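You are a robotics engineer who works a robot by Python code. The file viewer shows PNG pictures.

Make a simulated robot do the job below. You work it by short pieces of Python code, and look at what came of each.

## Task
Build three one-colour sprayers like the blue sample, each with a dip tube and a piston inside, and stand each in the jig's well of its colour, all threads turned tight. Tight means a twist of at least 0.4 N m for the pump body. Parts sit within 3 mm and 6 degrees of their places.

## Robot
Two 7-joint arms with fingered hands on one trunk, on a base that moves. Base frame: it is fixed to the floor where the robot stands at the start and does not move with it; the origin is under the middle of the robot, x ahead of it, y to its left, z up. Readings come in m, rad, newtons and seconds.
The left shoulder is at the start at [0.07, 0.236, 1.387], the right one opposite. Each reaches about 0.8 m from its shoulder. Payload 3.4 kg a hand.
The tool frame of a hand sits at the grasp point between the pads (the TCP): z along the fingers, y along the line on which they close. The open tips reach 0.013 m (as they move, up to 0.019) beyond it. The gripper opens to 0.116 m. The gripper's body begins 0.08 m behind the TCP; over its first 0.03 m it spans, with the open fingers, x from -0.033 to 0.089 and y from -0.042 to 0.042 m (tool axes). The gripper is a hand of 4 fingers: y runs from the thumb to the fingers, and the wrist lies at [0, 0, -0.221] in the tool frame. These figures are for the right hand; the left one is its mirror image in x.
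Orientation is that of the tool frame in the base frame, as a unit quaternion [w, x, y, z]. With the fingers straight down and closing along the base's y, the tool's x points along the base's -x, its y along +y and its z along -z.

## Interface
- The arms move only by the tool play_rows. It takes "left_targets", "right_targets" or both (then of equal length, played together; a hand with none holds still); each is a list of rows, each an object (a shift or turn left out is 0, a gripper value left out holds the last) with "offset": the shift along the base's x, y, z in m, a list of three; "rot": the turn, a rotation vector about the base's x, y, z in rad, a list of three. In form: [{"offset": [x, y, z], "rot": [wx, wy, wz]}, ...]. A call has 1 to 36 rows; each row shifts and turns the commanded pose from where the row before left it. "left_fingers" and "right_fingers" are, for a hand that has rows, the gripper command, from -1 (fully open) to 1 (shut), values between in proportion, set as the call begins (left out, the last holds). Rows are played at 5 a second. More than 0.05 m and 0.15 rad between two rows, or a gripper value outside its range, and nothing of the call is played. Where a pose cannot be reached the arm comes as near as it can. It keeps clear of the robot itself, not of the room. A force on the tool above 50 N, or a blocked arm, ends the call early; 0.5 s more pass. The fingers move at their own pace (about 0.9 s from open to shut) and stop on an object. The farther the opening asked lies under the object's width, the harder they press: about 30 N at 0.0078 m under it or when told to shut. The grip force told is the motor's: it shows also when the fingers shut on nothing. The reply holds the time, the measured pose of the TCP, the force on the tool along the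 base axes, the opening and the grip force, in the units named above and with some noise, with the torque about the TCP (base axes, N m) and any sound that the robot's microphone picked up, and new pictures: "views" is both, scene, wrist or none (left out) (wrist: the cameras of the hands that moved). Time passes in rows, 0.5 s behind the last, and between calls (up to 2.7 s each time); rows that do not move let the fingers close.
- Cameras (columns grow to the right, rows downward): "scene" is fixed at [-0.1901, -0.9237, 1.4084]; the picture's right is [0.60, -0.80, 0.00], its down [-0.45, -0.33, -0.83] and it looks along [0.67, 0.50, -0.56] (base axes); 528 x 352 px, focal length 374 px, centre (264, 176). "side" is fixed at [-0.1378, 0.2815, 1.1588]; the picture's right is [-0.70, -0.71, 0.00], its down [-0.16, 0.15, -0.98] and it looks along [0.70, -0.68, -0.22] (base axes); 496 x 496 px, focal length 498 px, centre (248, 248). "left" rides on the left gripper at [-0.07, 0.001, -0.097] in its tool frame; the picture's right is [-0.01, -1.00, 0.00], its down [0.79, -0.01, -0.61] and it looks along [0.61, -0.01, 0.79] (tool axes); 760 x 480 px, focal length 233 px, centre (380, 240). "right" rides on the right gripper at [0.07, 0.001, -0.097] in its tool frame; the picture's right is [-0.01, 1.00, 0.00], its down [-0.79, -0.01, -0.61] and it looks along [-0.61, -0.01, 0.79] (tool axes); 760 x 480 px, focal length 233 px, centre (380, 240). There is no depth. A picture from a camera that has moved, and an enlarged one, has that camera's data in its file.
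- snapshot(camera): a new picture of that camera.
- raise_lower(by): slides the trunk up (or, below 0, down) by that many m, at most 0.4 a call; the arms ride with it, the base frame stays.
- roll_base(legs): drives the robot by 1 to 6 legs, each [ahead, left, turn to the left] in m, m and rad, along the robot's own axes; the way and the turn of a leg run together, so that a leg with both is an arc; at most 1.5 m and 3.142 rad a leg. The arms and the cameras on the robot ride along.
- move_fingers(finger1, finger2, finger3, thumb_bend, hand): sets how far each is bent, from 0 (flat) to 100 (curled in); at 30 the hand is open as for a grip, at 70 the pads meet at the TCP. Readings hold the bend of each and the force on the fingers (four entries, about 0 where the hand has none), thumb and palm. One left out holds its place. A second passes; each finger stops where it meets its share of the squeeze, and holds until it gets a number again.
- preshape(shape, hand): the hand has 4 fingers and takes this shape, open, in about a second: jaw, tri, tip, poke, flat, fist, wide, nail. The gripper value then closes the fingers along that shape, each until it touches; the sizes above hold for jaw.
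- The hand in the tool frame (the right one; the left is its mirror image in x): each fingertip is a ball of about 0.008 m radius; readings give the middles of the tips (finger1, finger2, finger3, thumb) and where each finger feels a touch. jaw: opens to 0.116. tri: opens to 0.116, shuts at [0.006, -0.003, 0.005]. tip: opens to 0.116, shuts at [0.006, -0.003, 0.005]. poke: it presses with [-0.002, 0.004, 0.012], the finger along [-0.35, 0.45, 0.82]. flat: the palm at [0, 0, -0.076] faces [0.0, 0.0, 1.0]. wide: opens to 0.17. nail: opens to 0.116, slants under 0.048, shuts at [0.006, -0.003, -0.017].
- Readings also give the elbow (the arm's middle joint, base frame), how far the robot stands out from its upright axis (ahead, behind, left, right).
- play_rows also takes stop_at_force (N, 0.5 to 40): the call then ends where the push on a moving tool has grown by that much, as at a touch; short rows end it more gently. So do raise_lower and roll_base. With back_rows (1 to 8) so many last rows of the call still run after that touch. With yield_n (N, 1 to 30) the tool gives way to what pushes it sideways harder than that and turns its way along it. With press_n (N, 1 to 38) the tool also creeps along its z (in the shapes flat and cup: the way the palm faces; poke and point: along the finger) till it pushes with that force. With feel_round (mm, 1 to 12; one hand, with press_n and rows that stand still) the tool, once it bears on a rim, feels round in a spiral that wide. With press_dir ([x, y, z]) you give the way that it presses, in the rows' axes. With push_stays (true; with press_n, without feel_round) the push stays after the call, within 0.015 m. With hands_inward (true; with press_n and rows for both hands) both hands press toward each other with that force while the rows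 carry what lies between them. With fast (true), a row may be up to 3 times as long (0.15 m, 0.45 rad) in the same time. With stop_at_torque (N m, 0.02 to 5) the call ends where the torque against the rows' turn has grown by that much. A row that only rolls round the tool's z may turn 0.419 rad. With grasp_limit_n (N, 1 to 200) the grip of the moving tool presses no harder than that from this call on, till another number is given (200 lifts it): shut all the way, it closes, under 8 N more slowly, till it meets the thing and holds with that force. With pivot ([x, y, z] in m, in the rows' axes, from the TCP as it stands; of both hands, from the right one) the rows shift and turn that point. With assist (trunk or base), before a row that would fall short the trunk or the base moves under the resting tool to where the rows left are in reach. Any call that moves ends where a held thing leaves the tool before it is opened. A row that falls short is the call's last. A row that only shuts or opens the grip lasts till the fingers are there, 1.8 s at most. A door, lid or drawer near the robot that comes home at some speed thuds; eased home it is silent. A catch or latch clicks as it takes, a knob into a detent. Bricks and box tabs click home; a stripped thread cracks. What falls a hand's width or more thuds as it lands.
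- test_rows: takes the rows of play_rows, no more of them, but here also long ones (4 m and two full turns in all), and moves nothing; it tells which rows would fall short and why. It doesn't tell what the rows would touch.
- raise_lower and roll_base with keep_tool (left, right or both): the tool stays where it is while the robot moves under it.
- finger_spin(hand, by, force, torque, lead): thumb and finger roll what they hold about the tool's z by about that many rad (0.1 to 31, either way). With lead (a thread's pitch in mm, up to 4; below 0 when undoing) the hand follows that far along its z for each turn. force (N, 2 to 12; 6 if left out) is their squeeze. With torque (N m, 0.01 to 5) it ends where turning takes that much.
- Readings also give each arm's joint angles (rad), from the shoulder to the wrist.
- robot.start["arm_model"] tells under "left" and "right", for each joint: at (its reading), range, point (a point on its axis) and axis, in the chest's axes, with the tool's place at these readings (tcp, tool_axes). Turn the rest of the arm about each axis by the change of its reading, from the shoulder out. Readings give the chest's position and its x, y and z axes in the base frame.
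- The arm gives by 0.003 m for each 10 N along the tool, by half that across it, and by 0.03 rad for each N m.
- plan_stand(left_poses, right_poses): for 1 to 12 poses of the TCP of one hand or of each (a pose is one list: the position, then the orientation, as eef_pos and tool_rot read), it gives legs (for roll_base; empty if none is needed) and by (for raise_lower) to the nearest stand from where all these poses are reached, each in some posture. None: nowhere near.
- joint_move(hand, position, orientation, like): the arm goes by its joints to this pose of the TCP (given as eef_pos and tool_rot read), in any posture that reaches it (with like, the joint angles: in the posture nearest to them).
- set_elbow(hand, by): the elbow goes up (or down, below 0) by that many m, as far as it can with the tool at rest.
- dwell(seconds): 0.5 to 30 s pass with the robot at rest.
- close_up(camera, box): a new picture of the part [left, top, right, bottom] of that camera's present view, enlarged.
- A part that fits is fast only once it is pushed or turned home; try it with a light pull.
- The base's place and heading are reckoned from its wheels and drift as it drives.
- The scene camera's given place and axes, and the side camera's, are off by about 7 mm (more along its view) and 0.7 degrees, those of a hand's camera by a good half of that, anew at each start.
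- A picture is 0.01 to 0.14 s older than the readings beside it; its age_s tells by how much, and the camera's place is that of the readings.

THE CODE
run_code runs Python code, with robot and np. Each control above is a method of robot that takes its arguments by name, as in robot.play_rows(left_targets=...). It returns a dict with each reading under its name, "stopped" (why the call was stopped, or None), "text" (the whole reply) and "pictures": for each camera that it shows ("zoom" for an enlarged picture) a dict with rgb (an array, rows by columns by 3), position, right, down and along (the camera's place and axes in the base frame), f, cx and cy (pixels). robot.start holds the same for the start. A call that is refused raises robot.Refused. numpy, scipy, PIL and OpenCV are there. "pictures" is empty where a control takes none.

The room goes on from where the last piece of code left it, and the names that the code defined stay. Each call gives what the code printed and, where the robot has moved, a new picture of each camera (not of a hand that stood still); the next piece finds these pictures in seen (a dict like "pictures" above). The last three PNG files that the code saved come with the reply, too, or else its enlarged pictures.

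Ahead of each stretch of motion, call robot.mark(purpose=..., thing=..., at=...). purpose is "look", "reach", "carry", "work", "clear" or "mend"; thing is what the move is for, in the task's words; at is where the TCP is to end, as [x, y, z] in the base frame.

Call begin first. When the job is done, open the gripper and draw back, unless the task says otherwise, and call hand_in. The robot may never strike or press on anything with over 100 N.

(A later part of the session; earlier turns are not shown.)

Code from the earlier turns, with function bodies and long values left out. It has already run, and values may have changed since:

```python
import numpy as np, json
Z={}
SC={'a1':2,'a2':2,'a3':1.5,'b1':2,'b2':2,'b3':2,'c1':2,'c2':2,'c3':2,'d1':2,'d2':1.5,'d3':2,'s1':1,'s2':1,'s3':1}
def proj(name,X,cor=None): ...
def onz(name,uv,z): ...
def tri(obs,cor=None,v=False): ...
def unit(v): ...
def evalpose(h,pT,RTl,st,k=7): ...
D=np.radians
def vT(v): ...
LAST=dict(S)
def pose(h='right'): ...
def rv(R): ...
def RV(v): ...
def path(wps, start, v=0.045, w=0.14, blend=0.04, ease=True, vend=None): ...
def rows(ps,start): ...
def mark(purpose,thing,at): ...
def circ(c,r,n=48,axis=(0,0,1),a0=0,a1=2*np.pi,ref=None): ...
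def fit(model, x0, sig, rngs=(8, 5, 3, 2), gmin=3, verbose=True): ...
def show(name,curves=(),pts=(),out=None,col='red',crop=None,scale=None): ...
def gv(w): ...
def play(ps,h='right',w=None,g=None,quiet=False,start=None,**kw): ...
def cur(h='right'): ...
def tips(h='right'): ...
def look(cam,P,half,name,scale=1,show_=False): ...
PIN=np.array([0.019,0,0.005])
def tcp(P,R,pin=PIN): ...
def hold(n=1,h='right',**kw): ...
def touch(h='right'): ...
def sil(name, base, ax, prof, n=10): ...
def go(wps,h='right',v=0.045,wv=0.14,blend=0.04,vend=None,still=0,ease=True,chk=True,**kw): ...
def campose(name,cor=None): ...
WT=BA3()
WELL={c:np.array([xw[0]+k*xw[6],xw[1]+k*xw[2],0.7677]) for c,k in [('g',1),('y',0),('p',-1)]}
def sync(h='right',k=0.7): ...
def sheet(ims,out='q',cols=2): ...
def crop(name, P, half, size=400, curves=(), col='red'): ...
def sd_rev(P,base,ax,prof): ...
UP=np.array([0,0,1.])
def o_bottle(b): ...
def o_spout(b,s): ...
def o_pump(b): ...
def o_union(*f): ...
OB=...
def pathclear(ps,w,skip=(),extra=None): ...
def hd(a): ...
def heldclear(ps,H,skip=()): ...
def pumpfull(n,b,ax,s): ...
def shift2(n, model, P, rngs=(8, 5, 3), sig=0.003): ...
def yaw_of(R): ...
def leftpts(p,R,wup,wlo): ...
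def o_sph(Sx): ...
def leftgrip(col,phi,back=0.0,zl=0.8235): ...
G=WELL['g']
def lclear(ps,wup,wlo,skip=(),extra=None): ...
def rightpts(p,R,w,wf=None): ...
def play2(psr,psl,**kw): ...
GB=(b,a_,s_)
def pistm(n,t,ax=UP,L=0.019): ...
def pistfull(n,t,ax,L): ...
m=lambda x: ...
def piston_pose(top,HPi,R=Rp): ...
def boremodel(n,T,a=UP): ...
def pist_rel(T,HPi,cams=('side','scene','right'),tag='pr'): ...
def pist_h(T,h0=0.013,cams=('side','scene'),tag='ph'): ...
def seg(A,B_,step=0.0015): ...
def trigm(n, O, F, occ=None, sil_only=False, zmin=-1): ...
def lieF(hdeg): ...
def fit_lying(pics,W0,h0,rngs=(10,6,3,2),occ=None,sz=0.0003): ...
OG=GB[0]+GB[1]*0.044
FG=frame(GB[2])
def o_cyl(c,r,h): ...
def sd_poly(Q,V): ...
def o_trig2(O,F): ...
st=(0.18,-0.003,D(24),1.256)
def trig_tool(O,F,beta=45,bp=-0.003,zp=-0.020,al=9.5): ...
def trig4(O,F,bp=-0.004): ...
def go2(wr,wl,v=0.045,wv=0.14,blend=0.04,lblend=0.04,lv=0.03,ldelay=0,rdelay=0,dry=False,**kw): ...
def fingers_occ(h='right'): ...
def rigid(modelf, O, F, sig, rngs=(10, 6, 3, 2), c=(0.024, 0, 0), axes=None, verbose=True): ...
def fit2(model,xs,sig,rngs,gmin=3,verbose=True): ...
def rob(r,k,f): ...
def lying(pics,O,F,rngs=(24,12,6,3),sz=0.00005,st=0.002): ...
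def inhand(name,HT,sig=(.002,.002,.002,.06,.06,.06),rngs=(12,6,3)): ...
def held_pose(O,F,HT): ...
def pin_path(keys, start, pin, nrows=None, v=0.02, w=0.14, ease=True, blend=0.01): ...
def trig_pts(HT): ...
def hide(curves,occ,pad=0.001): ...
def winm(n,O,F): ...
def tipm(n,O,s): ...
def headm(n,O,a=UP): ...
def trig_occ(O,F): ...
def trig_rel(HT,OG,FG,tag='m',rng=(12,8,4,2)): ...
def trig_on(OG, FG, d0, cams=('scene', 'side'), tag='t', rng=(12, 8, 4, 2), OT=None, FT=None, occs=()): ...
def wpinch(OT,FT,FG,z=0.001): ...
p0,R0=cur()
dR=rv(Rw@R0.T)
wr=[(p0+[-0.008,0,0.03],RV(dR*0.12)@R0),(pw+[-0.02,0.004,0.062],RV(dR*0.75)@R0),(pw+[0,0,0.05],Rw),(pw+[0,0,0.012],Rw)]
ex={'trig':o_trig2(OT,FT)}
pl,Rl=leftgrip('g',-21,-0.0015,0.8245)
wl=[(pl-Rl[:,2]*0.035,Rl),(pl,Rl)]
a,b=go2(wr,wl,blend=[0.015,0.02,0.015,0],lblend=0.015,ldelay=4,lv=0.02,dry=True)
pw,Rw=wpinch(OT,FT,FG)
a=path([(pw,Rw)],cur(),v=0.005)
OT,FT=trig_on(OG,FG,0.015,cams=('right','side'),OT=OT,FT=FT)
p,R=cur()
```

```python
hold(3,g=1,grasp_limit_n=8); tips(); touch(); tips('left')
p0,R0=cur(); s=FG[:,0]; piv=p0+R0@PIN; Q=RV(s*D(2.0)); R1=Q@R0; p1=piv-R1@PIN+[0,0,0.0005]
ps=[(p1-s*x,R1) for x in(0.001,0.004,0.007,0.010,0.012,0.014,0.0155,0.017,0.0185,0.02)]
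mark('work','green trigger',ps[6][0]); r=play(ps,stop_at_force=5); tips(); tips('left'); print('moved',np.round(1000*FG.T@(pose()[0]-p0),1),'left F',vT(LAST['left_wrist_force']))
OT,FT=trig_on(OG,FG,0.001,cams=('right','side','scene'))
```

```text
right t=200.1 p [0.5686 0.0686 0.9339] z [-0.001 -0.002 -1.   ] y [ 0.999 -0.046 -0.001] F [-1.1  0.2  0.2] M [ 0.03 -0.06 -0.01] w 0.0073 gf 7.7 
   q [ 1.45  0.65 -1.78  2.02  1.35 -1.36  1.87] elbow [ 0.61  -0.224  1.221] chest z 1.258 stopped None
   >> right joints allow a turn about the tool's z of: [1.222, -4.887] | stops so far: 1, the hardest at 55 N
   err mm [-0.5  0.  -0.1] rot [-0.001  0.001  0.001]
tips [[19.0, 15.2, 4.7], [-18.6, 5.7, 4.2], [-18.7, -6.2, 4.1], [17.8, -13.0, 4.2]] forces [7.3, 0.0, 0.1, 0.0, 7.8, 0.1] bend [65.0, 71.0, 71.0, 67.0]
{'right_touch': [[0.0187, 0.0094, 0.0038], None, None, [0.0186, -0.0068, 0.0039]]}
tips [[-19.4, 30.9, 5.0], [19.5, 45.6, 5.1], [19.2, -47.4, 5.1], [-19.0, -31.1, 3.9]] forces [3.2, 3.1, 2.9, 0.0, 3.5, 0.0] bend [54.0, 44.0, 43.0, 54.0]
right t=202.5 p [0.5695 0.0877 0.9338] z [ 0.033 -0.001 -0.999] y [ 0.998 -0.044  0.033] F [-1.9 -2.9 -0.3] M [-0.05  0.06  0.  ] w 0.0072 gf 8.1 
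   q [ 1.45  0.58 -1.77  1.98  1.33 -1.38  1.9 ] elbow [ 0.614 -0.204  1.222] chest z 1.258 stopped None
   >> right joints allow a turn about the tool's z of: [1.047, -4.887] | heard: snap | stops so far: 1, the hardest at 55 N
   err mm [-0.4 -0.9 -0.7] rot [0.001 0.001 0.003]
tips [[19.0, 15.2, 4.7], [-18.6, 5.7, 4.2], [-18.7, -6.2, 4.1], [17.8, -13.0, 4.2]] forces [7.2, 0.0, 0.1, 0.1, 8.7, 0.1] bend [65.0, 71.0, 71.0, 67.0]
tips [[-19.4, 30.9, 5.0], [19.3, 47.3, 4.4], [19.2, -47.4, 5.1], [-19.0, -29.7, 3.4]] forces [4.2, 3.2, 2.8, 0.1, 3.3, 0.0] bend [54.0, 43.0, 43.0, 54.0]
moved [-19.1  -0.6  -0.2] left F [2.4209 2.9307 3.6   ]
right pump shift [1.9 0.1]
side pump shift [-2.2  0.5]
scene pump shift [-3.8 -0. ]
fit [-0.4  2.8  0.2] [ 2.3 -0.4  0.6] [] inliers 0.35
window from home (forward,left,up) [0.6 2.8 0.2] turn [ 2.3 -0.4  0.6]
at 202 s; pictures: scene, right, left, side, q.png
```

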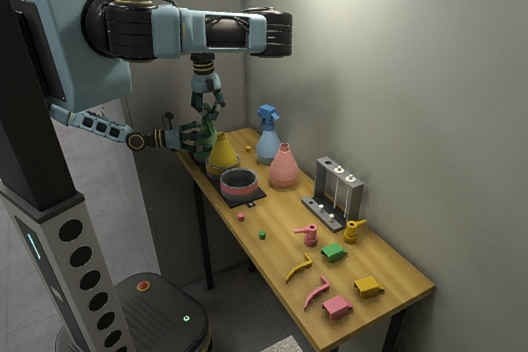

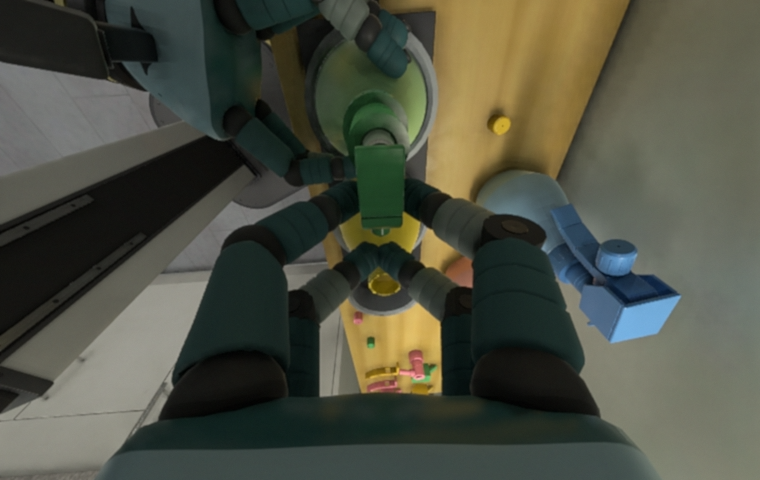

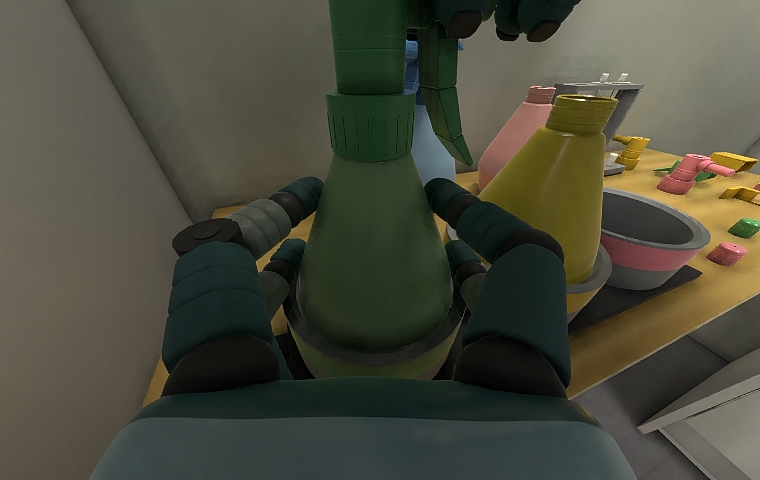

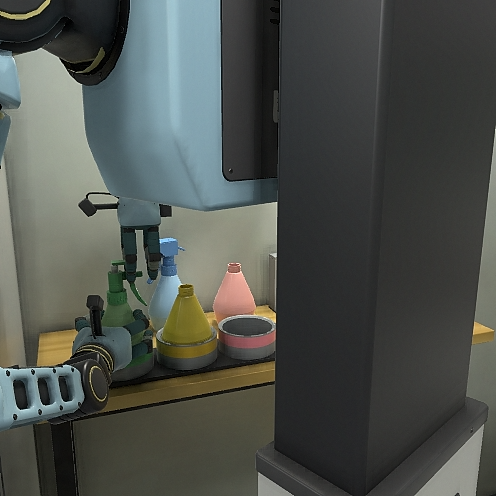

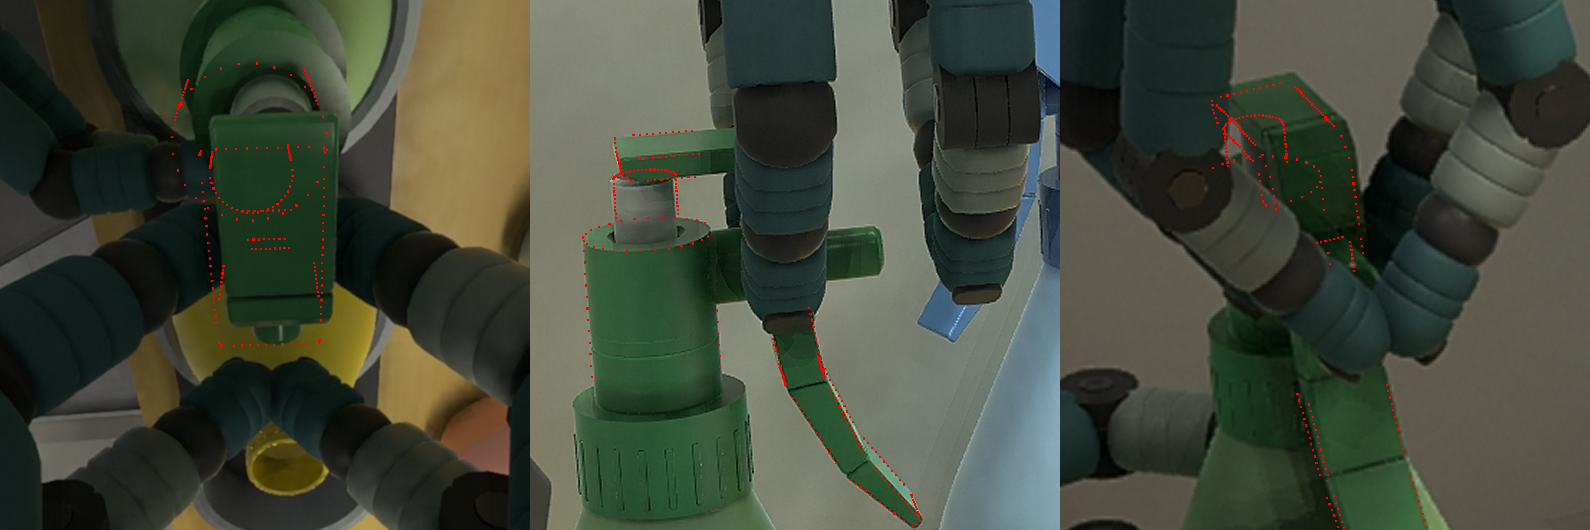

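```python
sync(); p0,R0=cur()
ps=[(p0+s*x,R0) for x in(0.002,0.004,0.0055,0.0065)]
r=play(ps,stop_at_force=6); tips(); print('moved',np.round(1000*FG.T@(pose()[0]-p0),1),'left F',vT(LAST['left_wrist_force']))
OT,FT=trig_on(OG+s*0.002,FG,0.0,cams=('side',))
```

```text
right t=203.7 p [0.5703 0.0816 0.9328] z [ 0.032  0.    -1.   ] y [ 0.999 -0.044  0.032] F [-0.8  1.7  0.3] M [-0.04  0.02  0.02] w 0.0068 gf 7.9 
   q [ 1.44  0.6  -1.77  1.99  1.33 -1.38  1.9 ] elbow [ 0.614 -0.209  1.224] chest z 1.258 stopped None
   >> right joints allow a turn about the tool's z of: [1.047, -4.887] | stops so far: 1, the hardest at 55 N
   err mm [ 1.   0.1 -1.2] rot [0.002 0.002 0.002]
tips [[19.0, 15.2, 4.7], [-18.6, 5.7, 4.2], [-18.7, -6.2, 4.1], [17.8, -13.0, 4.2]] forces [7.2, 0.0, 0.0, 0.0, 8.3, 0.0] bend [65.0, 71.0, 71.0, 67.0]
moved [ 6.3  1.  -1.2] left F [ 1.2143 -2.7433  3.1   ]
side pump shift [-0.   0.8]
fit [0.  0.1 0.1] [0.3 0.7 0.1] [] inliers 0.77
window from home (forward,left,up) [0.  0.1 0.1] turn [0.3 0.7 0.1]
at 204 s; pictures: scene, right, left, side, q.png
```

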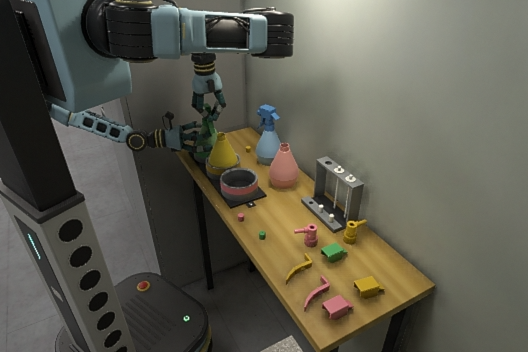

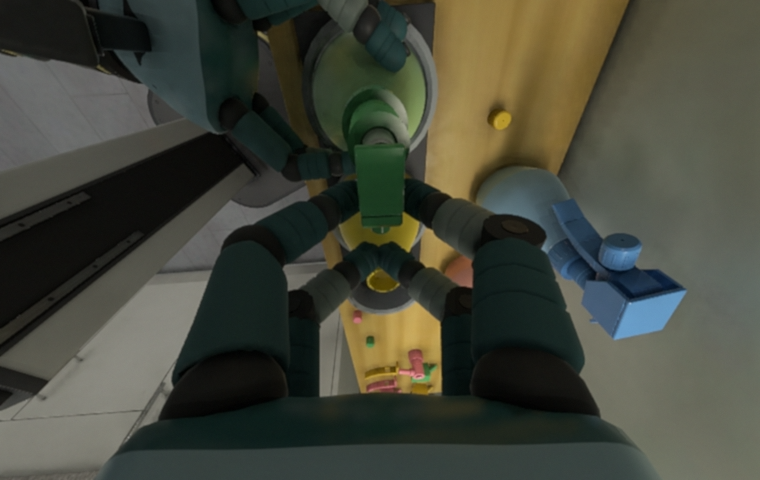

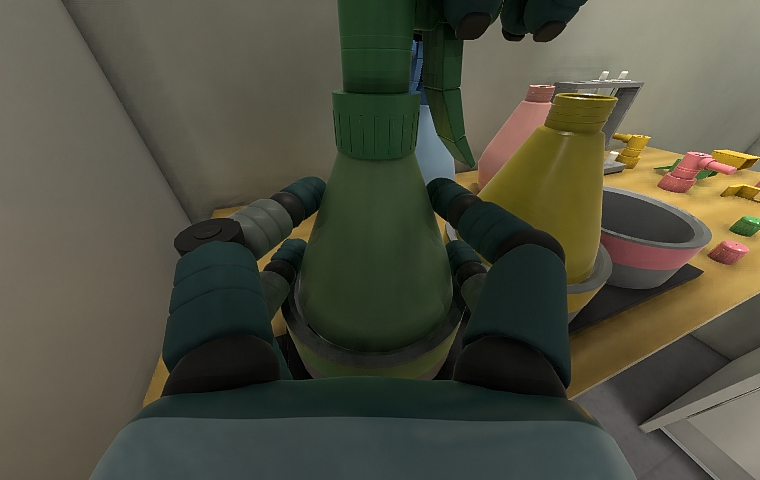

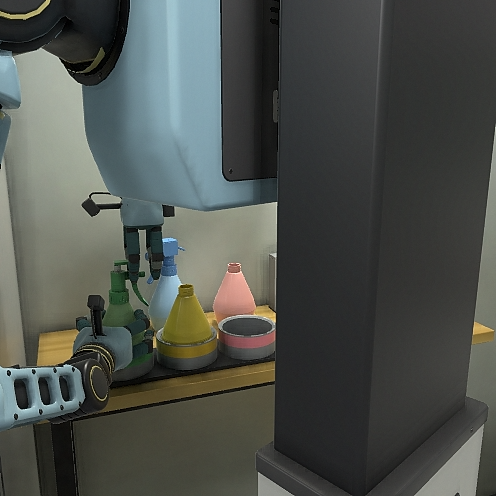

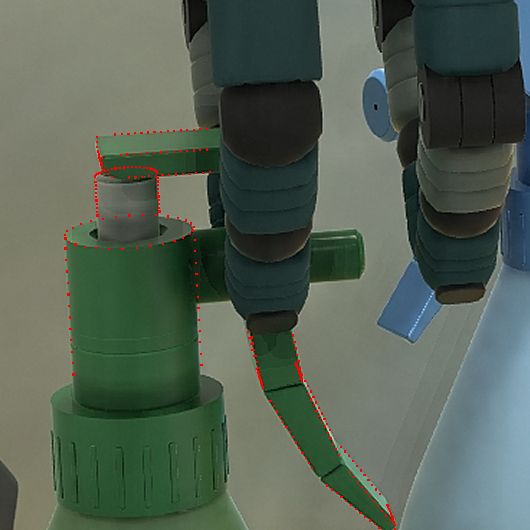

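```python
def noz_tool(T,n,u,th=45,hp=0.007):
    # T: centre of the closed end; n: axis toward the opening; u: side the hand is on
    t=D(th); n=unit(n); u=unit(u-n*(u@n)); zt=np.cos(t)*n-np.sin(t)*u; xt=np.sin(t)*n+np.cos(t)*u; R=np.array([xt,np.cross(zt,xt),zt]).T
    return tcp(T+n*hp,R,PIN),R
OB['gbot']=o_union(o_bottle(G),o_pump(GB[0]),o_spout(GB[0],GB[2]),lambda P:sd_rev(P,GB[0],UP,[(0,.006),(.064,.006)]),o_trig2(OG,FG))
LP=leftpts(*pose('left'),0.047,0.077)
for th in(45,52):
  for uh in range(-30,151,30):
    p,R=noz_tool(WT['gnoz'],-UP,hd(D(uh)),th); sc=evalpose('right',p,R,st)
    print(th,uh,pathclear([(p,R)],0.026,skip=('gnoz',)),'ik %.2f'%sc[0],None if sc[1] is None else np.round(sc[1],2))
  ps=[noz_tool(OG+FG[:,0]*(0.0487+d),-FG[:,0],UP,th) for d in(0.02,0.01,0)]
  print('mount',pathclear(ps,0.014,extra={'left':o_sph(LP)}),evalpose('right',*ps[0],st))
def nozm(n,T,ax,L=0.0175,ends=True):
    # T closed end, ax toward the opening
    o=campose(n)[0]; out=sil(n,T,ax,[(0.002,0.008),(L-0.0005,0.008)],10); c=(o-T)@ax
    if ends:
        if c<0: out+=[(n,circ(T+ax*0.001,0.0075,14,ax,0.6*np.pi,1.4*np.pi,o-T)),(n,circ(T+ax*L,0.008,14,ax,-1.3,1.3,o-T))]
        else: out+=[(n,circ(T+ax*0.001,0.0075,14,ax,-1.3,1.3,o-T)),(n,circ(T+ax*L,0.008,28,ax))]
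    return out
look('scene',WT['gnoz'],0.03,'c0'); x=fit(lambda x:nozm('c0',WT['gnoz']+x,-UP),np.zeros(3),[.003,.003,.0005]); NZ=WT['gnoz']+x
sheet([crop('c0',NZ,0.02,600,[C for _,C in nozm('c0',NZ,-UP)])],'q',1)
```

```text
45 -30 {'table': 3, 'ppump': -8} ik 0.67 [ 0.07  1.35 -0.91  1.35  2.08 -1.34  2.12]
45 0 {'table': 3, 'ppump': 14} ik 0.60 [ 0.75  1.28 -1.62  1.41  1.86 -1.41  1.96]
45 30 {'table': 3, 'ppump': 22, 'pnoz': 26} ik 0.57 [ 1.05  1.19 -1.97  1.56  1.6  -1.44  1.85]
45 60 {'table': 3, 'wells': 27, 'pnoz': 29} ik 0.37 [ 0.7   1.18 -1.59  1.76  1.11 -1.64  1.71]
45 90 {'table': 3, 'wells': 13, 'pnoz': 29} ik 0.35 [ 0.75  1.18 -1.79  1.96  0.73 -1.66  1.56]
45 120 {'table': 3} ik 0.39 [-0.71  0.78 -0.28  2.11 -0.3  -1.62  0.63]
45 150 {'table': 3, 'pnoz': 25} ik 0.34 [-0.17  1.37 -1.23  2.17 -0.34 -1.42  0.98]
mount {'ybot': 6, 'gbot': 2} (np.float64(0.2510608838309585), array([ 1.5878,  1.1859, -2.2886,  2.2622,  0.8062, -0.2724,  1.9094]), array([ 0.5498, -0.3652,  1.239 ]))
52 -30 {'table': 3, 'rack': 24, 'ppump': -9} ik 0.57 [ 0.78  1.28 -1.81  1.16 -0.76  1.38 -1.2 ]
52 0 {'table': 3, 'rack': 5, 'ppump': 10, 'pis': 24} ik 0.46 [ 0.76  1.18 -1.63  1.23  1.92 -1.54  1.89]
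52 30 {'table': 3, 'rack': 24, 'ppump': 24, 'pnoz': 24} ik 0.46 [ 1.01  1.09 -1.95  1.42  1.66 -1.55  1.8 ]
52 60 {'table': 3, 'wells': 24, 'pnoz': 24} ik 0.39 [ 1.14  1.   -2.17  1.65  1.35 -1.55  1.77]
52 90 {'table': 3, 'wells': 9, 'pnoz': 21} ik 0.30 [-0.45 -0.04  0.12  1.88 -0.85 -1.71  0.29]
52 120 {'table': 3} ik 0.41 [-0.74  0.41 -0.16  2.05 -0.68 -1.54  0.4 ]
52 150 {'table': 3, 'pnoz': 20} ik 0.40 [-0.04  1.28 -1.41  2.11 -0.43 -1.57  1.02]
mount {'ybot': 5, 'gbot': 2} (np.float64(0.23135632684643914), array([ 1.6696,  1.1243, -2.2966,  2.2819,  0.9368, -0.4233,  1.8837]), array([ 0.5609, -0.3515,  1.2504]))
fit [-0.     -0.0006  0.0001] inliers 0.65
at 204 s; pictures: q.png
```

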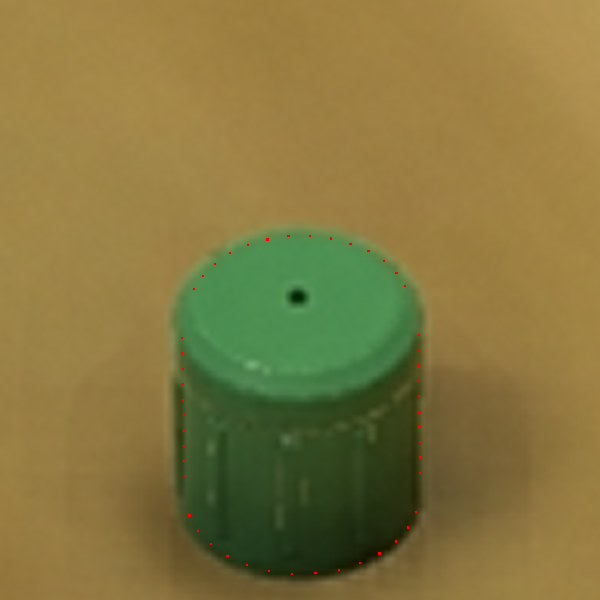

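```python
NR=0.0084; NL=0.018
def nozm(n,T,ax,L=NL,ends=True):
    o=campose(n)[0]; out=sil(n,T,ax,[(0.002,NR),(L-0.0005,NR)],10); c=(o-T)@ax
    if ends:
        if c<0: out+=[(n,circ(T+ax*0.0012,NR-0.0002,14,ax,0.6*np.pi,1.4*np.pi,o-T)),(n,circ(T+ax*L,NR-0.0002,14,ax,-1.3,1.3,o-T))]
        else: out+=[(n,circ(T+ax*0.0012,NR-0.0002,14,ax,-1.3,1.3,o-T)),(n,circ(T+ax*L,NR-0.0002,28,ax))]
    return out
x=fit(lambda x:nozm('c0',WT['gnoz']+x,-UP),np.zeros(3),[.003,.003,.0003]); NZ=WT['gnoz']+x
sync(); p0,R0=cur(); pn,Rn=noz_tool(NZ,-UP,hd(D(45))); pre=pn-Rn[:,2]*0.012+[0,0,0.018]; dR=rv(Rn@R0.T)
p1=p0-s*0.002
wps=[(p1+[0,0,0.045],R0),(np.array([0.56,-0.15,0.955]),RV(dR*0.55)@R0),(pre+[0,0,0.05],Rn),(pre,Rn)]
ps=[(p1,R0)]*2+path(wps,(p1,R0),blend=[0.02,0.06,0.03,0]); t=robot.test_rows(right_targets=rows(ps,cur()))['text']
c1=pathclear(ps,0.028,extra={'left':o_sph(LP)}); print(len(ps),c1,t.split('\n')[0])
if 'every row' in t and min(c1.values())>=4:
    mark('clear','green trigger',p1); r=play(ps[:2],w=0.028,quiet=True)
    mark('reach','green nozzle',pn); r=play(ps[2:]); sync()
    look('right',NZ,0.025,'r0'); x=fit(lambda x:hide(nozm('r0',NZ+x,-UP),fingers_occ()) if False else nozm('r0',NZ+x,-UP),np.zeros(3),[.003,.003,.0003],rngs=(24,12,6,3)); NZ2=NZ+x
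    show('r0',[C for _,C in nozm('r0',NZ2,-UP)],scale=1.2)
```

```text
fit [-0.0001 -0.0004 -0.    ] inliers 1.00
16 {'gbot': 5, 'gnoz': 17} every row is in reach
right t=208.6 p [ 0.531  -0.3063  0.8143] z [-0.498 -0.505 -0.705] y [ 0.708 -0.706  0.005] F [-0.   0.3  0.9] M [ 0.03  0.01 -0.01] w 0.0293 gf 0.1 
   q [ 1.22  1.2  -2.12  1.76  1.45 -1.5   1.85] elbow [ 0.542 -0.368  1.199] chest z 1.2557 stopped None
   >> right joints allow a turn about the tool's z of: [1.047, -4.712] | stops so far: 1, the hardest at 55 N
   err mm [-2.3  0.9 -0.8] rot [-0.006 -0.002  0.001]
fit [0.0012 0.0007 0.0012] inliers 0.71
at 209 s; pictures: scene, right, left, side, r0.png
```

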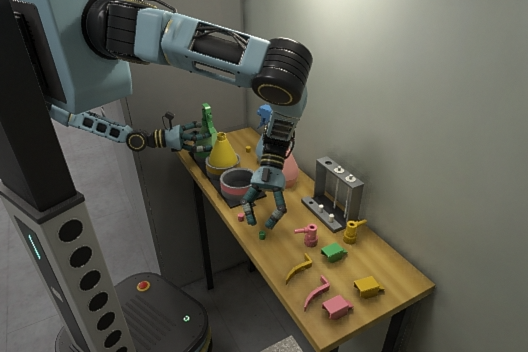

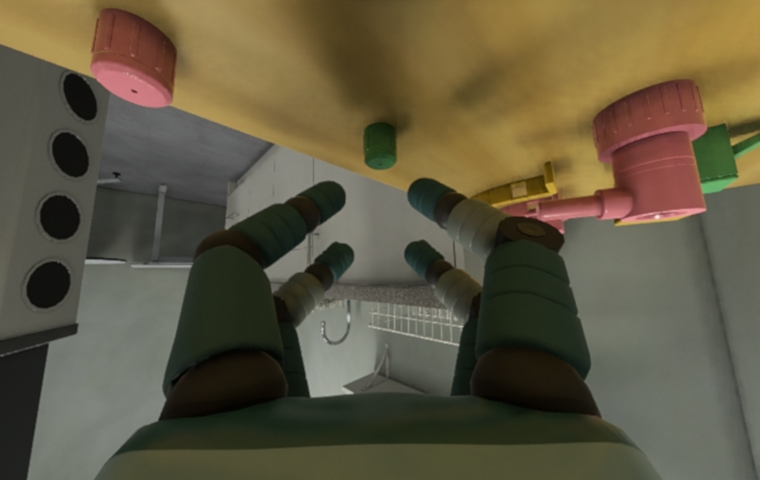

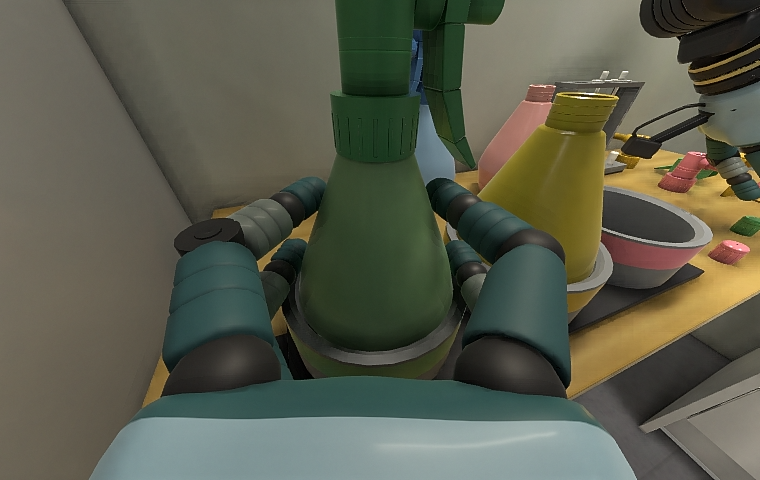

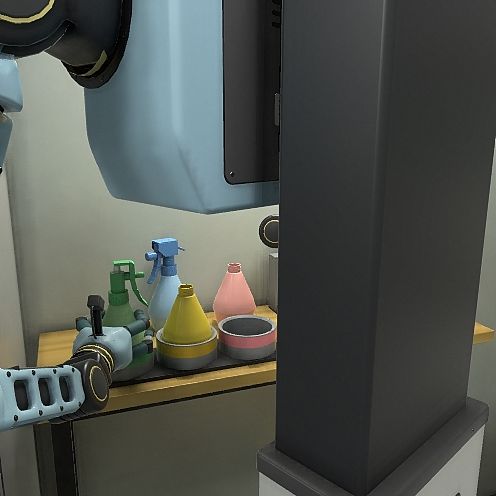

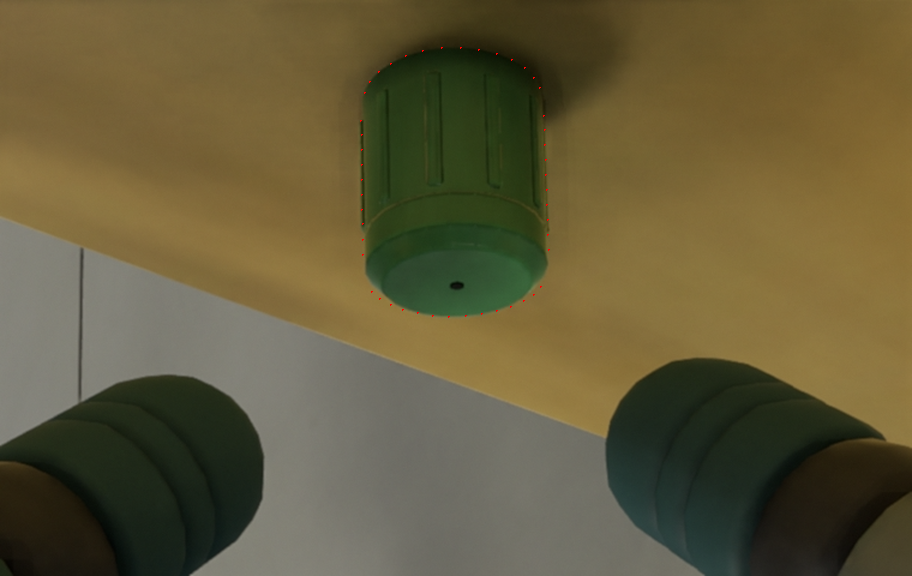

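```python
NR=0.0082
def darkspot(n,P,rad=0.003):
    o,R=campose(n); u,v=proj(n,P)/SC[n]; k=Z[n]['f']*rad/((P-o)@R[:,2]); im=Z[n]['rgb'].astype(float).sum(2); y,x=np.mgrid[:im.shape[0],:im.shape[1]]
    m=(x+.5-u)**2+(y+.5-v)**2<k*k; med=np.median(im[m]); lo=im[m].min(); w=np.clip((med+lo)/2-im,0,None)*m
    return np.array([((x+.5)*w).sum(),((y+.5)*w).sum()])/w.sum()*SC[n]
uv=darkspot('r0',NZ2); a1=onz('r0',uv,0.7786); uv2=darkspot('c0',NZ); a2=onz('c0',uv2,0.7786); print(a1,a2); a3=tri({'r0':uv,'c0':uv2},v=True)
NZm=np.r_[(a1[:2]+a2[:2])/2,0.7786]
pn,Rn=noz_tool(NZm,-UP,hd(D(45))); mark('reach','green nozzle',pn)
r=go([(pn,Rn)],v=0.015,w=0.024); sync()
look('right',NZm-[0,0,.005],0.025,'r0'); look('scene',NZm,0.03,'c0')
x=fit(lambda x:nozm('r0',NZm+x,-UP),np.zeros(3),[.003,.003,.003],rngs=(24,12,6,3)); NZ2=NZm+x; p,R=cur(); print('axis at pinch height in tool',np.round(1000*R.T@(NZ2-[0,0,.007]-p),1),'scene-based',np.round(1000*R.T@(a2-[0,0,.007]-p),1)); tips()
T=p+np.array(LAST['right_fingertips'])@R.T
sheet([crop('r0',NZm-[0,0,.005],0.025,600,[C for _,C in nozm('r0',NZ2,-UP)]),crop('c0',NZm,0.03,600,[circ(t,0.008,24,unit(campose('c0')[0]-t)) for t in T])],'q',2)
```

```text
[ 0.5342 -0.307   0.7786] [ 0.5345 -0.3059  0.7786]
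[ 0.5345 -0.3064  0.779 ] res mm [np.float64(0.2), np.float64(0.2)]
right t=210.0 p [ 0.5275 -0.3139  0.7885] z [-0.497 -0.505 -0.705] y [ 0.709 -0.705  0.004] F [0.3 0.3 0. ] M [-0.02  0.01 -0.01] w 0.0242 gf 0.0 
   q [ 1.16  1.16 -2.13  1.68  1.45 -1.44  1.83] elbow [ 0.545 -0.363  1.188] chest z 1.2558 stopped None
   >> right joints allow a turn about the tool's z of: [1.047, -4.712] | stops so far: 1, the hardest at 55 N
   err mm [ 0.1 -0.4 -0.1] rot [-0.005 -0.001  0.003]
fit [0.0008 0.0025 0.0005] inliers 0.69
axis at pinch height in tool [20.3 -1.5  2.9] scene-based [19.4 -0.5  4.5]
tips [[18.2, 20.1, 5.1], [-18.6, 19.7, 3.9], [-19.2, -20.1, 4.8], [18.1, -19.8, 5.0]] forces [0.0, 0.0, 0.0, 0.1, 0.0, 0.1] bend [62.0, 62.0, 62.0, 61.0]
at 210 s; pictures: scene, right, side, q.png
```

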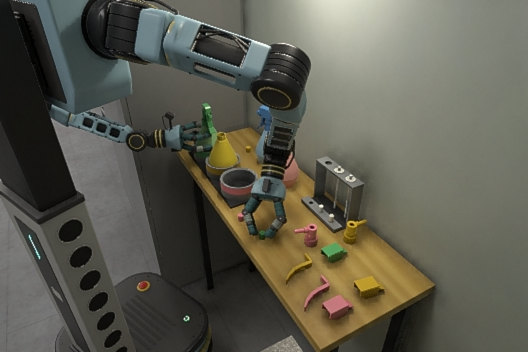

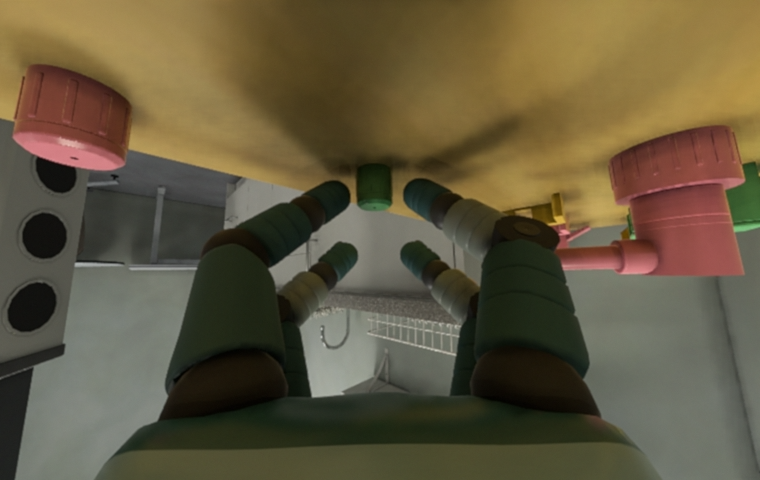

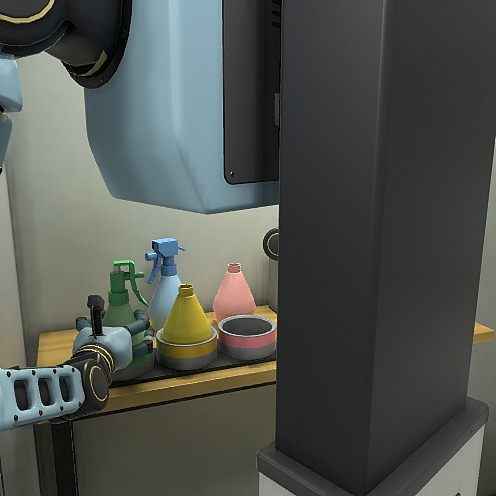

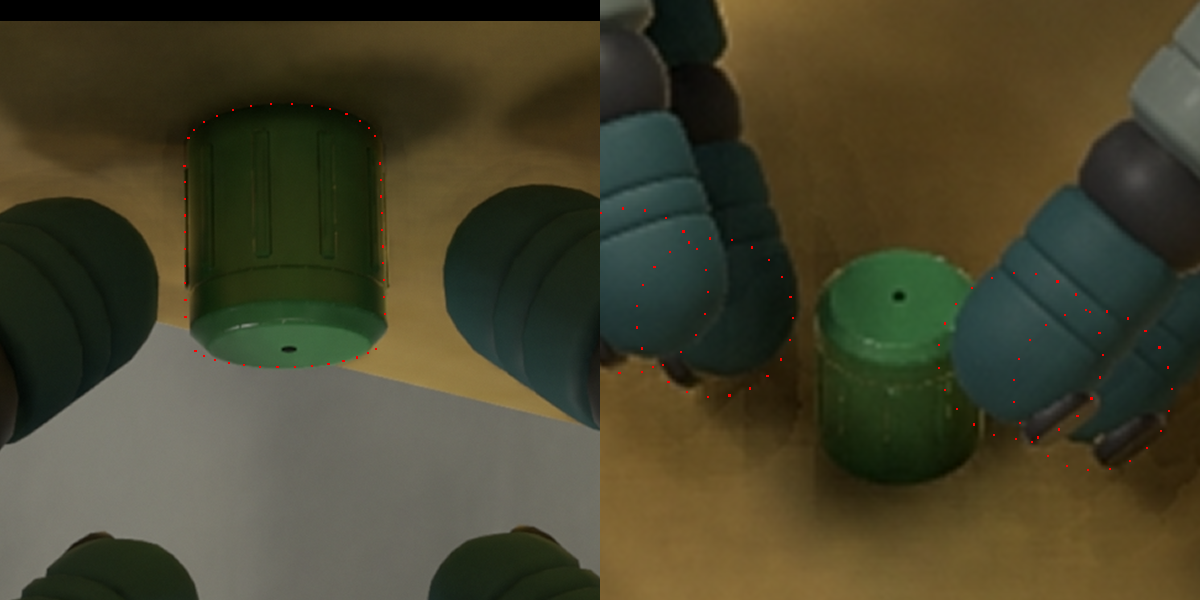

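```python
p0,R0=cur(); p1=p0-R0[:,1]*0.0012; play([(p1,R0)]*3,g=1,grasp_limit_n=5); tips(); touch()
p0,R0=cur(); mark('carry','green nozzle',noz_tool(OG+FG[:,0]*0.0487,-FG[:,0],UP)[0])
r=go([(p0+[0,0,0.045],R0)],v=0.025); sync(); tips(); touch()
def nozm(n,T,ax,L=NL,ends=True):
    o=campose(n)[0]; out=sil(n,T,ax,[(0.0015,0.008),(0.0045,0.008)],4)+sil(n,T,ax,[(0.006,0.00835),(0.014,0.00835)],8); c=(o-T)@ax
    if ends:
        if c<0: out+=[(n,circ(T,0.0067,14,ax,0.65*np.pi,1.35*np.pi,o-T)),(n,circ(T+ax*L,0.008,14,ax,-1.3,1.3,o-T)),(n,circ(T+ax*0.0015,0.008,12,ax,-1.1,1.1,o-T))]
        else: out+=[(n,circ(T+ax*0.0007,0.0075,14,ax,-1.0,1.0,o-T)),(n,circ(T+ax*L,0.008,28,ax))]
    return out
def noz_inhand(HN,name='r0',sig=(.001,.001,.001,.08,.08),rngs=(16,8,4,2)):
    p,R=cur(); T=p+R@HN[0]; ax=R@HN[1]; look('right',T+ax*0.007,0.022,name); e1=R[:,1]; e2=np.cross(ax,e1); c=T+ax*0.007
    def un(x): a=unit(ax+e1*x[3]+e2*x[4]); return c+x[:3]-a*0.007,a
    x=fit(lambda x:nozm(name,*un(x)),np.zeros(5),sig,rngs=rngs); T,a=un(x); show(name,[C for _,C in nozm(name,T,a)],scale=1.2)
    HN=(R.T@(T-p),R.T@a); print('pinch-level centre',np.round(1000*(HN[0]+HN[1]*0.007),1),'axis',np.round(HN[1],3)); return HN
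nn=np.array([np.sqrt(.5),0,np.sqrt(.5)]); HN=noz_inhand((PIN-nn*0.007,nn))
```

```text
right t=211.1 p [ 0.5291 -0.3136  0.7887] z [-0.497 -0.505 -0.705] y [ 0.709 -0.705  0.004] F [ 0.2 -1.   0.1] M [-0.01  0.01  0.01] w 0.0096 gf 2.5 
   q [ 1.16  1.15 -2.13  1.68  1.44 -1.44  1.83] elbow [ 0.545 -0.363  1.188] chest z 1.2557 stopped None
   >> right joints allow a turn about the tool's z of: [1.047, -4.712] | stops so far: 1, the hardest at 55 N
   err mm [ 2.5 -0.7  0.2] rot [-0.003 -0.001  0.002]
tips [[19.0, 16.1, 4.4], [-18.9, 7.6, 5.2], [-18.8, -5.2, 5.0], [18.9, -15.2, 4.8]] forces [0.4, 0.0, 0.0, 0.0, 0.4, 0.0] bend [65.0, 70.0, 71.0, 64.0]
{'right_touch': [[0.0176, 0.0085, 0.0042], None, None, [0.0168, -0.0084, 0.0047]]}
right t=212.5 p [ 0.5266 -0.312   0.8339] z [-0.499 -0.503 -0.705] y [ 0.708 -0.707  0.003] F [-0.3  0.2  0.3] M [-0.02  0.01  0.04] w 0.0086 gf 5.2 
   q [ 1.24  1.28 -2.09  1.85  1.42 -1.56  1.86] elbow [ 0.531 -0.386  1.21 ] chest z 1.2557 stopped None
   >> right joints allow a turn about the tool's z of: [1.047, -4.712] | stops so far: 1, the hardest at 55 N
   err mm [-0.1  0.9  0.4] rot [-0.002 -0.    -0.   ]
tips [[19.2, 15.3, 3.8], [-18.5, 7.2, 3.9], [-18.6, -4.9, 4.2], [18.0, -14.0, 3.9]] forces [4.5, 0.0, 0.1, 0.0, 4.5, 0.0] bend [66.0, 71.0, 71.0, 65.0]
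{'right_touch': [[0.0185, 0.009, 0.0035], None, None, [0.0172, -0.0083, 0.0034]]}
fit [-0.     -0.0005 -0.0005 -0.0185  0.0011] inliers 0.56
pinch-level centre [19.1  0.3  5.6] axis [ 0.706 -0.019  0.708]
at 212 s; pictures: scene, right, side, r0.png
```

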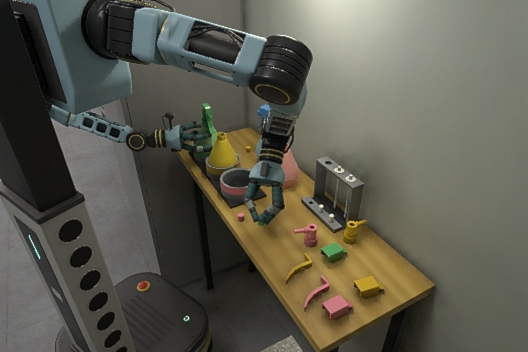

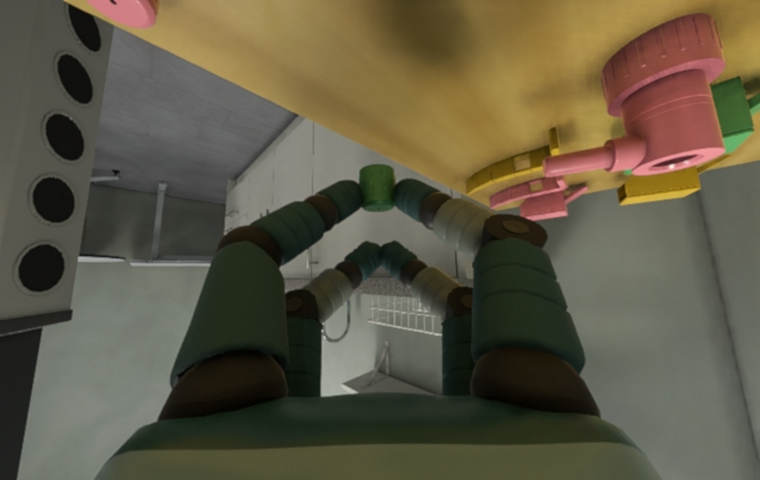

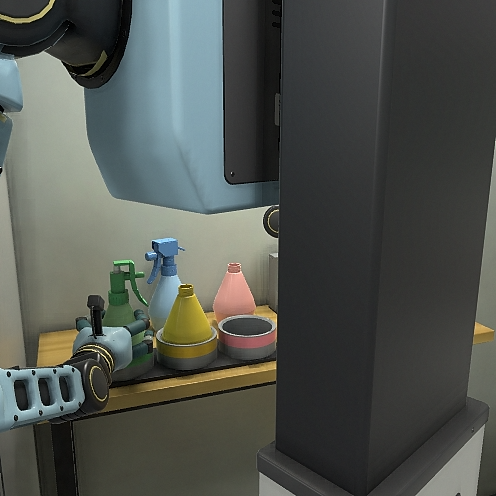

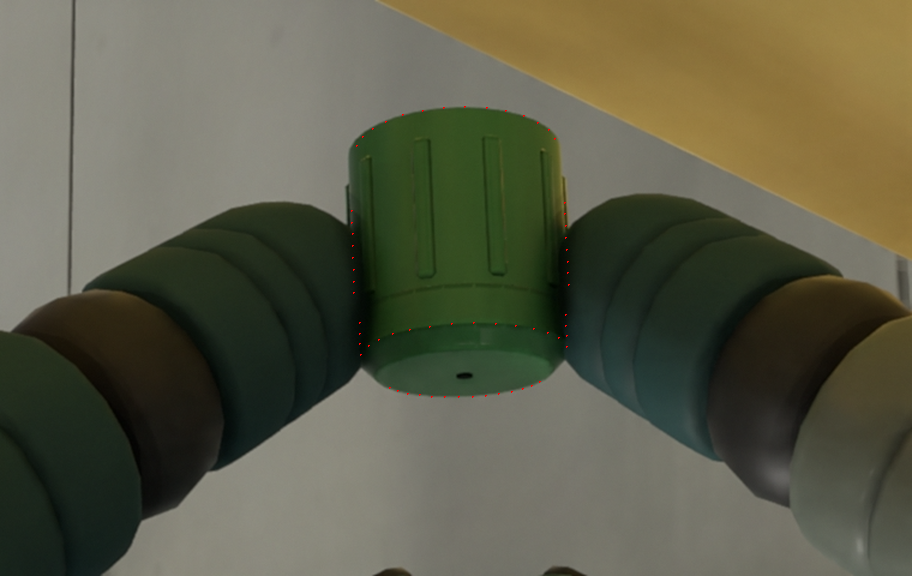

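```python
def headfit(col,OG,FG,cams=('side','scene'),trig=True,tag='h',rngs=(10,6,3,2)):
    occ=np.concatenate([fingers_occ(h) for h in ('right','left')]); pics=[]
    for cam in cams: look(cam,OG+FG[:,0]*0.012-[0,0,0.012],0.05,tag+cam); pics.append(tag+cam)
    def mod(O,F):
        out=[]
        for n in pics:
            b=O-F[:,2]*0.044; own=hide(headm(n,O,F[:,2])[:3]+sil(n,b,F[:,2],[(0.001,0.0163),(0.021,0.0163)],8),trig_occ(O,F)) if trig else pumpfull(n,b,F[:,2],F[:,0])
            out+=own+(trigm(n,O,F)+sil(n,O,F[:,0],[(0.031,0.005),(0.0435,0.005)],8) if trig else [])+[(n,circ(O+F[:,0]*0.0437,0.0047,12,F[:,0],-0.9,0.9,campose(n)[0]-O))]
        return hide(out,occ)
    O,F,mm=rigid(mod,OG,FG,(.003,.003,.002,.03,.03,.06),rngs,c=(0,0,0))
    print('head rel well',np.round(1000*(O-WELL[col]),1),'axis',np.round(F[:,2],3),'spout %.1f'%np.degrees(np.arctan2(F[1,0],F[0,0])))
    sheet([crop(n,O+F[:,0]*0.012-[0,0,0.012],0.05,530,[C for k,C in mm if k==n]) for n in pics],'hq',3); return O,F
OG,FG=headfit('g',OG,FG); s=FG[:,0]
def noz_pose(T,n,HN,u=UP):
    a=HN[1]; yt=unit(np.array([0,1.,0])-a*a[1]); A=np.array([a,yt,np.cross(a,yt)]).T
    R0_=noz_tool(T,n,u)[1]; yw=unit(R0_[:,1]-n*(n@R0_[:,1])); R=np.array([n,yw,np.cross(n,yw)]).T@A.T
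    return T-R@HN[0],R
pm,Rm=noz_pose(OG+s*(0.044+0.005+NL),-s,HN); p0,R0=cur(); dR=rv(Rm@R0.T)
OB['gbot']=o_union(o_bottle(G),o_pump(OG-[0,0,.044]),o_spout(OG-[0,0,.044],s),o_trig2(OG,FG))
ok=None
for f1,f2,P2 in[(0.15,0.6,[0.565,-0.02,0.99]),(0.1,0.45,[0.57,-0.0,0.985]),(0.1,0.4,[0.58,0.02,0.985])]:
    wps=[(np.array([0.55,-0.22,0.93]),RV(dR*f1)@R0),(np.array(P2),RV(dR*f2)@R0),(pm+[0,0,0.035],Rm),(pm,Rm)]
    ps=path(wps,cur(),blend=[0.05,0.04,0.02,0])
    c1=pathclear(ps,0.012,extra={'left':o_sph(LP)}); c2=heldclear(ps,[[*(HN[0]+HN[1]*0.004),0.008],[*(HN[0]+HN[1]*0.011),0.008]]); t=robot.test_rows(right_targets=rows(ps,cur()))['text']
    print(len(ps),c1,c2,t.split('\n')[0][:200])
    if 'every row' in t and min(c1.values())>=4 and min(c2.values())>=2: ok=wps; break
```

```text
fit [-0.4 -0.8  0.1] [-0.  -1.2  0.4] [] inliers 0.76
head rel well [ -0.1  -0.9 161.1] axis [-0.021  0.001  1.   ] spout -92.4
17 {'ybot': 6, 'gbot': 11} {'gbot': 4} every row is in reach
at 212 s; pictures: scene, side, hq.png
```

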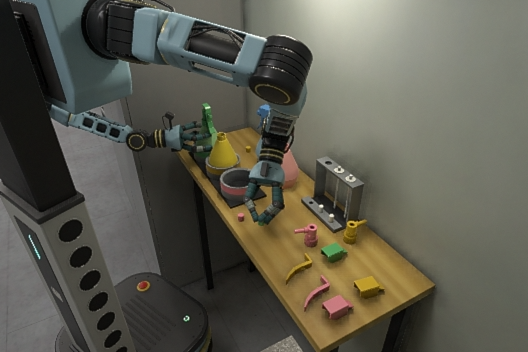

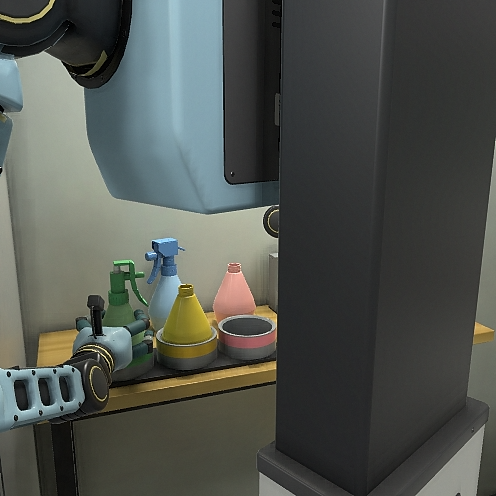

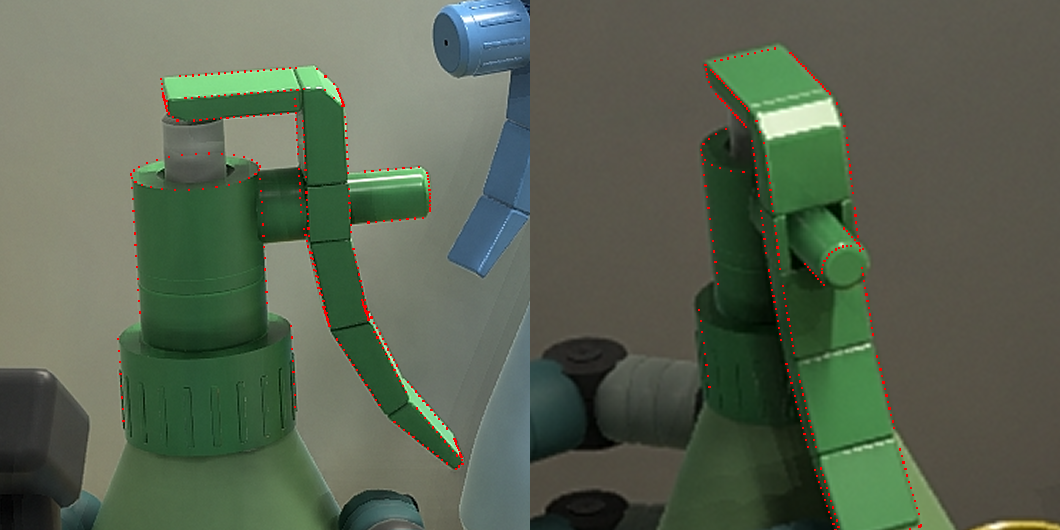

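```python
r=go(ok,blend=[0.05,0.04,0.02,0]); sync(); tips()
def noz_rel(HN,OG,FG,cams=('right','side','scene'),tag='n'):
    p,R=cur(); T=p+R@HN[0]; ax=R@HN[1]; s=FG[:,0]; tipP=OG+s*0.044; E=T+ax*NL; occ=fingers_occ(); A=[]; b=[]; ims=[]
    for cam in cams:
        n=tag+cam; look(cam,tipP+s*0.005,0.028,n)
        sm=hide(sil(n,OG,s,[(0.030,0.005),(0.0435,0.005)],12)+[(n,circ(OG+s*0.0437,0.0047,12,s,-0.9,0.9,campose(n)[0]-OG))],occ,0.0); nm=hide(nozm(n,T,ax)+sil(n,T,ax,[(0.0145,0.008),(0.018,0.008)],5),occ,-0.001)
        if sum(len(C) for _,C in sm)<10 or sum(len(C) for _,C in nm)<10: ims.append(crop(n,tipP+s*0.005,0.028,530)); print(cam,'hidden'); continue
        xa,e1,e2=shift2(n,lambda d:[(k,C+d) for k,C in sm],tipP,rngs=(20,10,5,2)); xb,_,_=shift2(n,lambda d:[(k,C+d) for k,C in nm],tipP,rngs=(20,10,5,2))
        A+=[e1,e2]; b+=[(E-tipP)@e1+xb[0]-xa[0],(E-tipP)@e2+xb[1]-xa[1]]; print(cam,'spout',np.round(1000*xa,1),'nozzle',np.round(1000*xb,1),'rel',np.round(1000*np.array(b[-2:]),1),np.round(FG.T@e1,2),np.round(FG.T@e2,2))
        ims.append(crop(n,tipP+s*0.005,0.028,530,[C+e1*xa[0]+e2*xa[1] for _,C in sm]+[C+e1*xb[0]+e2*xb[1] for _,C in nm]))
    sheet(ims,'q',3); A=np.array(A); d=np.linalg.lstsq(A,np.array(b),rcond=None)[0]; print('nozzle mouth - tip (forward,left,up)',np.round(1000*FG.T@d,1),'res',np.round(1000*(A@d-b),1)); return d
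HN=noz_inhand(HN); d=noz_rel(HN,OG,FG)
```

```text
right t=216.3 p [0.5674 0.0484 0.9179] z [ 0.035  0.706 -0.707] y [ 0.999 -0.054 -0.005] F [ 0.2 -0.5  0.2] M [-0.    0.03  0.04] w 0.0085 gf 4.4 
   q [ 1.23  1.27 -1.91  2.29  0.9  -0.38  1.72] elbow [ 0.534 -0.381  1.21 ] chest z 1.2548 stopped None
   >> right joints allow a turn about the tool's z of: [1.396, -5.411] | stops so far: 1, the hardest at 55 N
   err mm [ 0.3 -0.2 -1.3] rot [-0.001  0.005  0.006]
tips [[18.9, 14.2, 3.9], [-18.5, 7.2, 3.9], [-18.6, -4.9, 4.2], [18.0, -14.0, 3.9]] forces [4.4, 0.0, 0.1, 0.0, 4.3, 0.1] bend [66.0, 71.0, 71.0, 65.0]
fit [-0.0001 -0.0002  0.0006 -0.0048  0.0009] inliers 0.55
pinch-level centre [19.4  0.3  5.1] axis [ 0.706 -0.023  0.708]
right spout [ 0.3 -0.6] nozzle [0.2 0. ] rel [-0.1 -4.3] [-0.01  1.   -0.02] [-0.89 -0.    0.45]
side spout [4.1 0.1] nozzle [-0.1  0.2] rel [ 1.  -0.1] [ 0.99 -0.11  0.  ] [0.03 0.29 0.96]
scene spout [-8.6  9.5] nozzle [0. 0.] rel [ 10.3 -11.9] [ 0.3   0.95 -0.02] [-0.39  0.14  0.91]
nozzle mouth - tip (forward,left,up) [ 3.7  4.8 -6.2] res [ 5.  -1.8  2.1 -4.4 -4.5  5.5]
at 216 s; pictures: scene, right, side, r0.png, q.png
```

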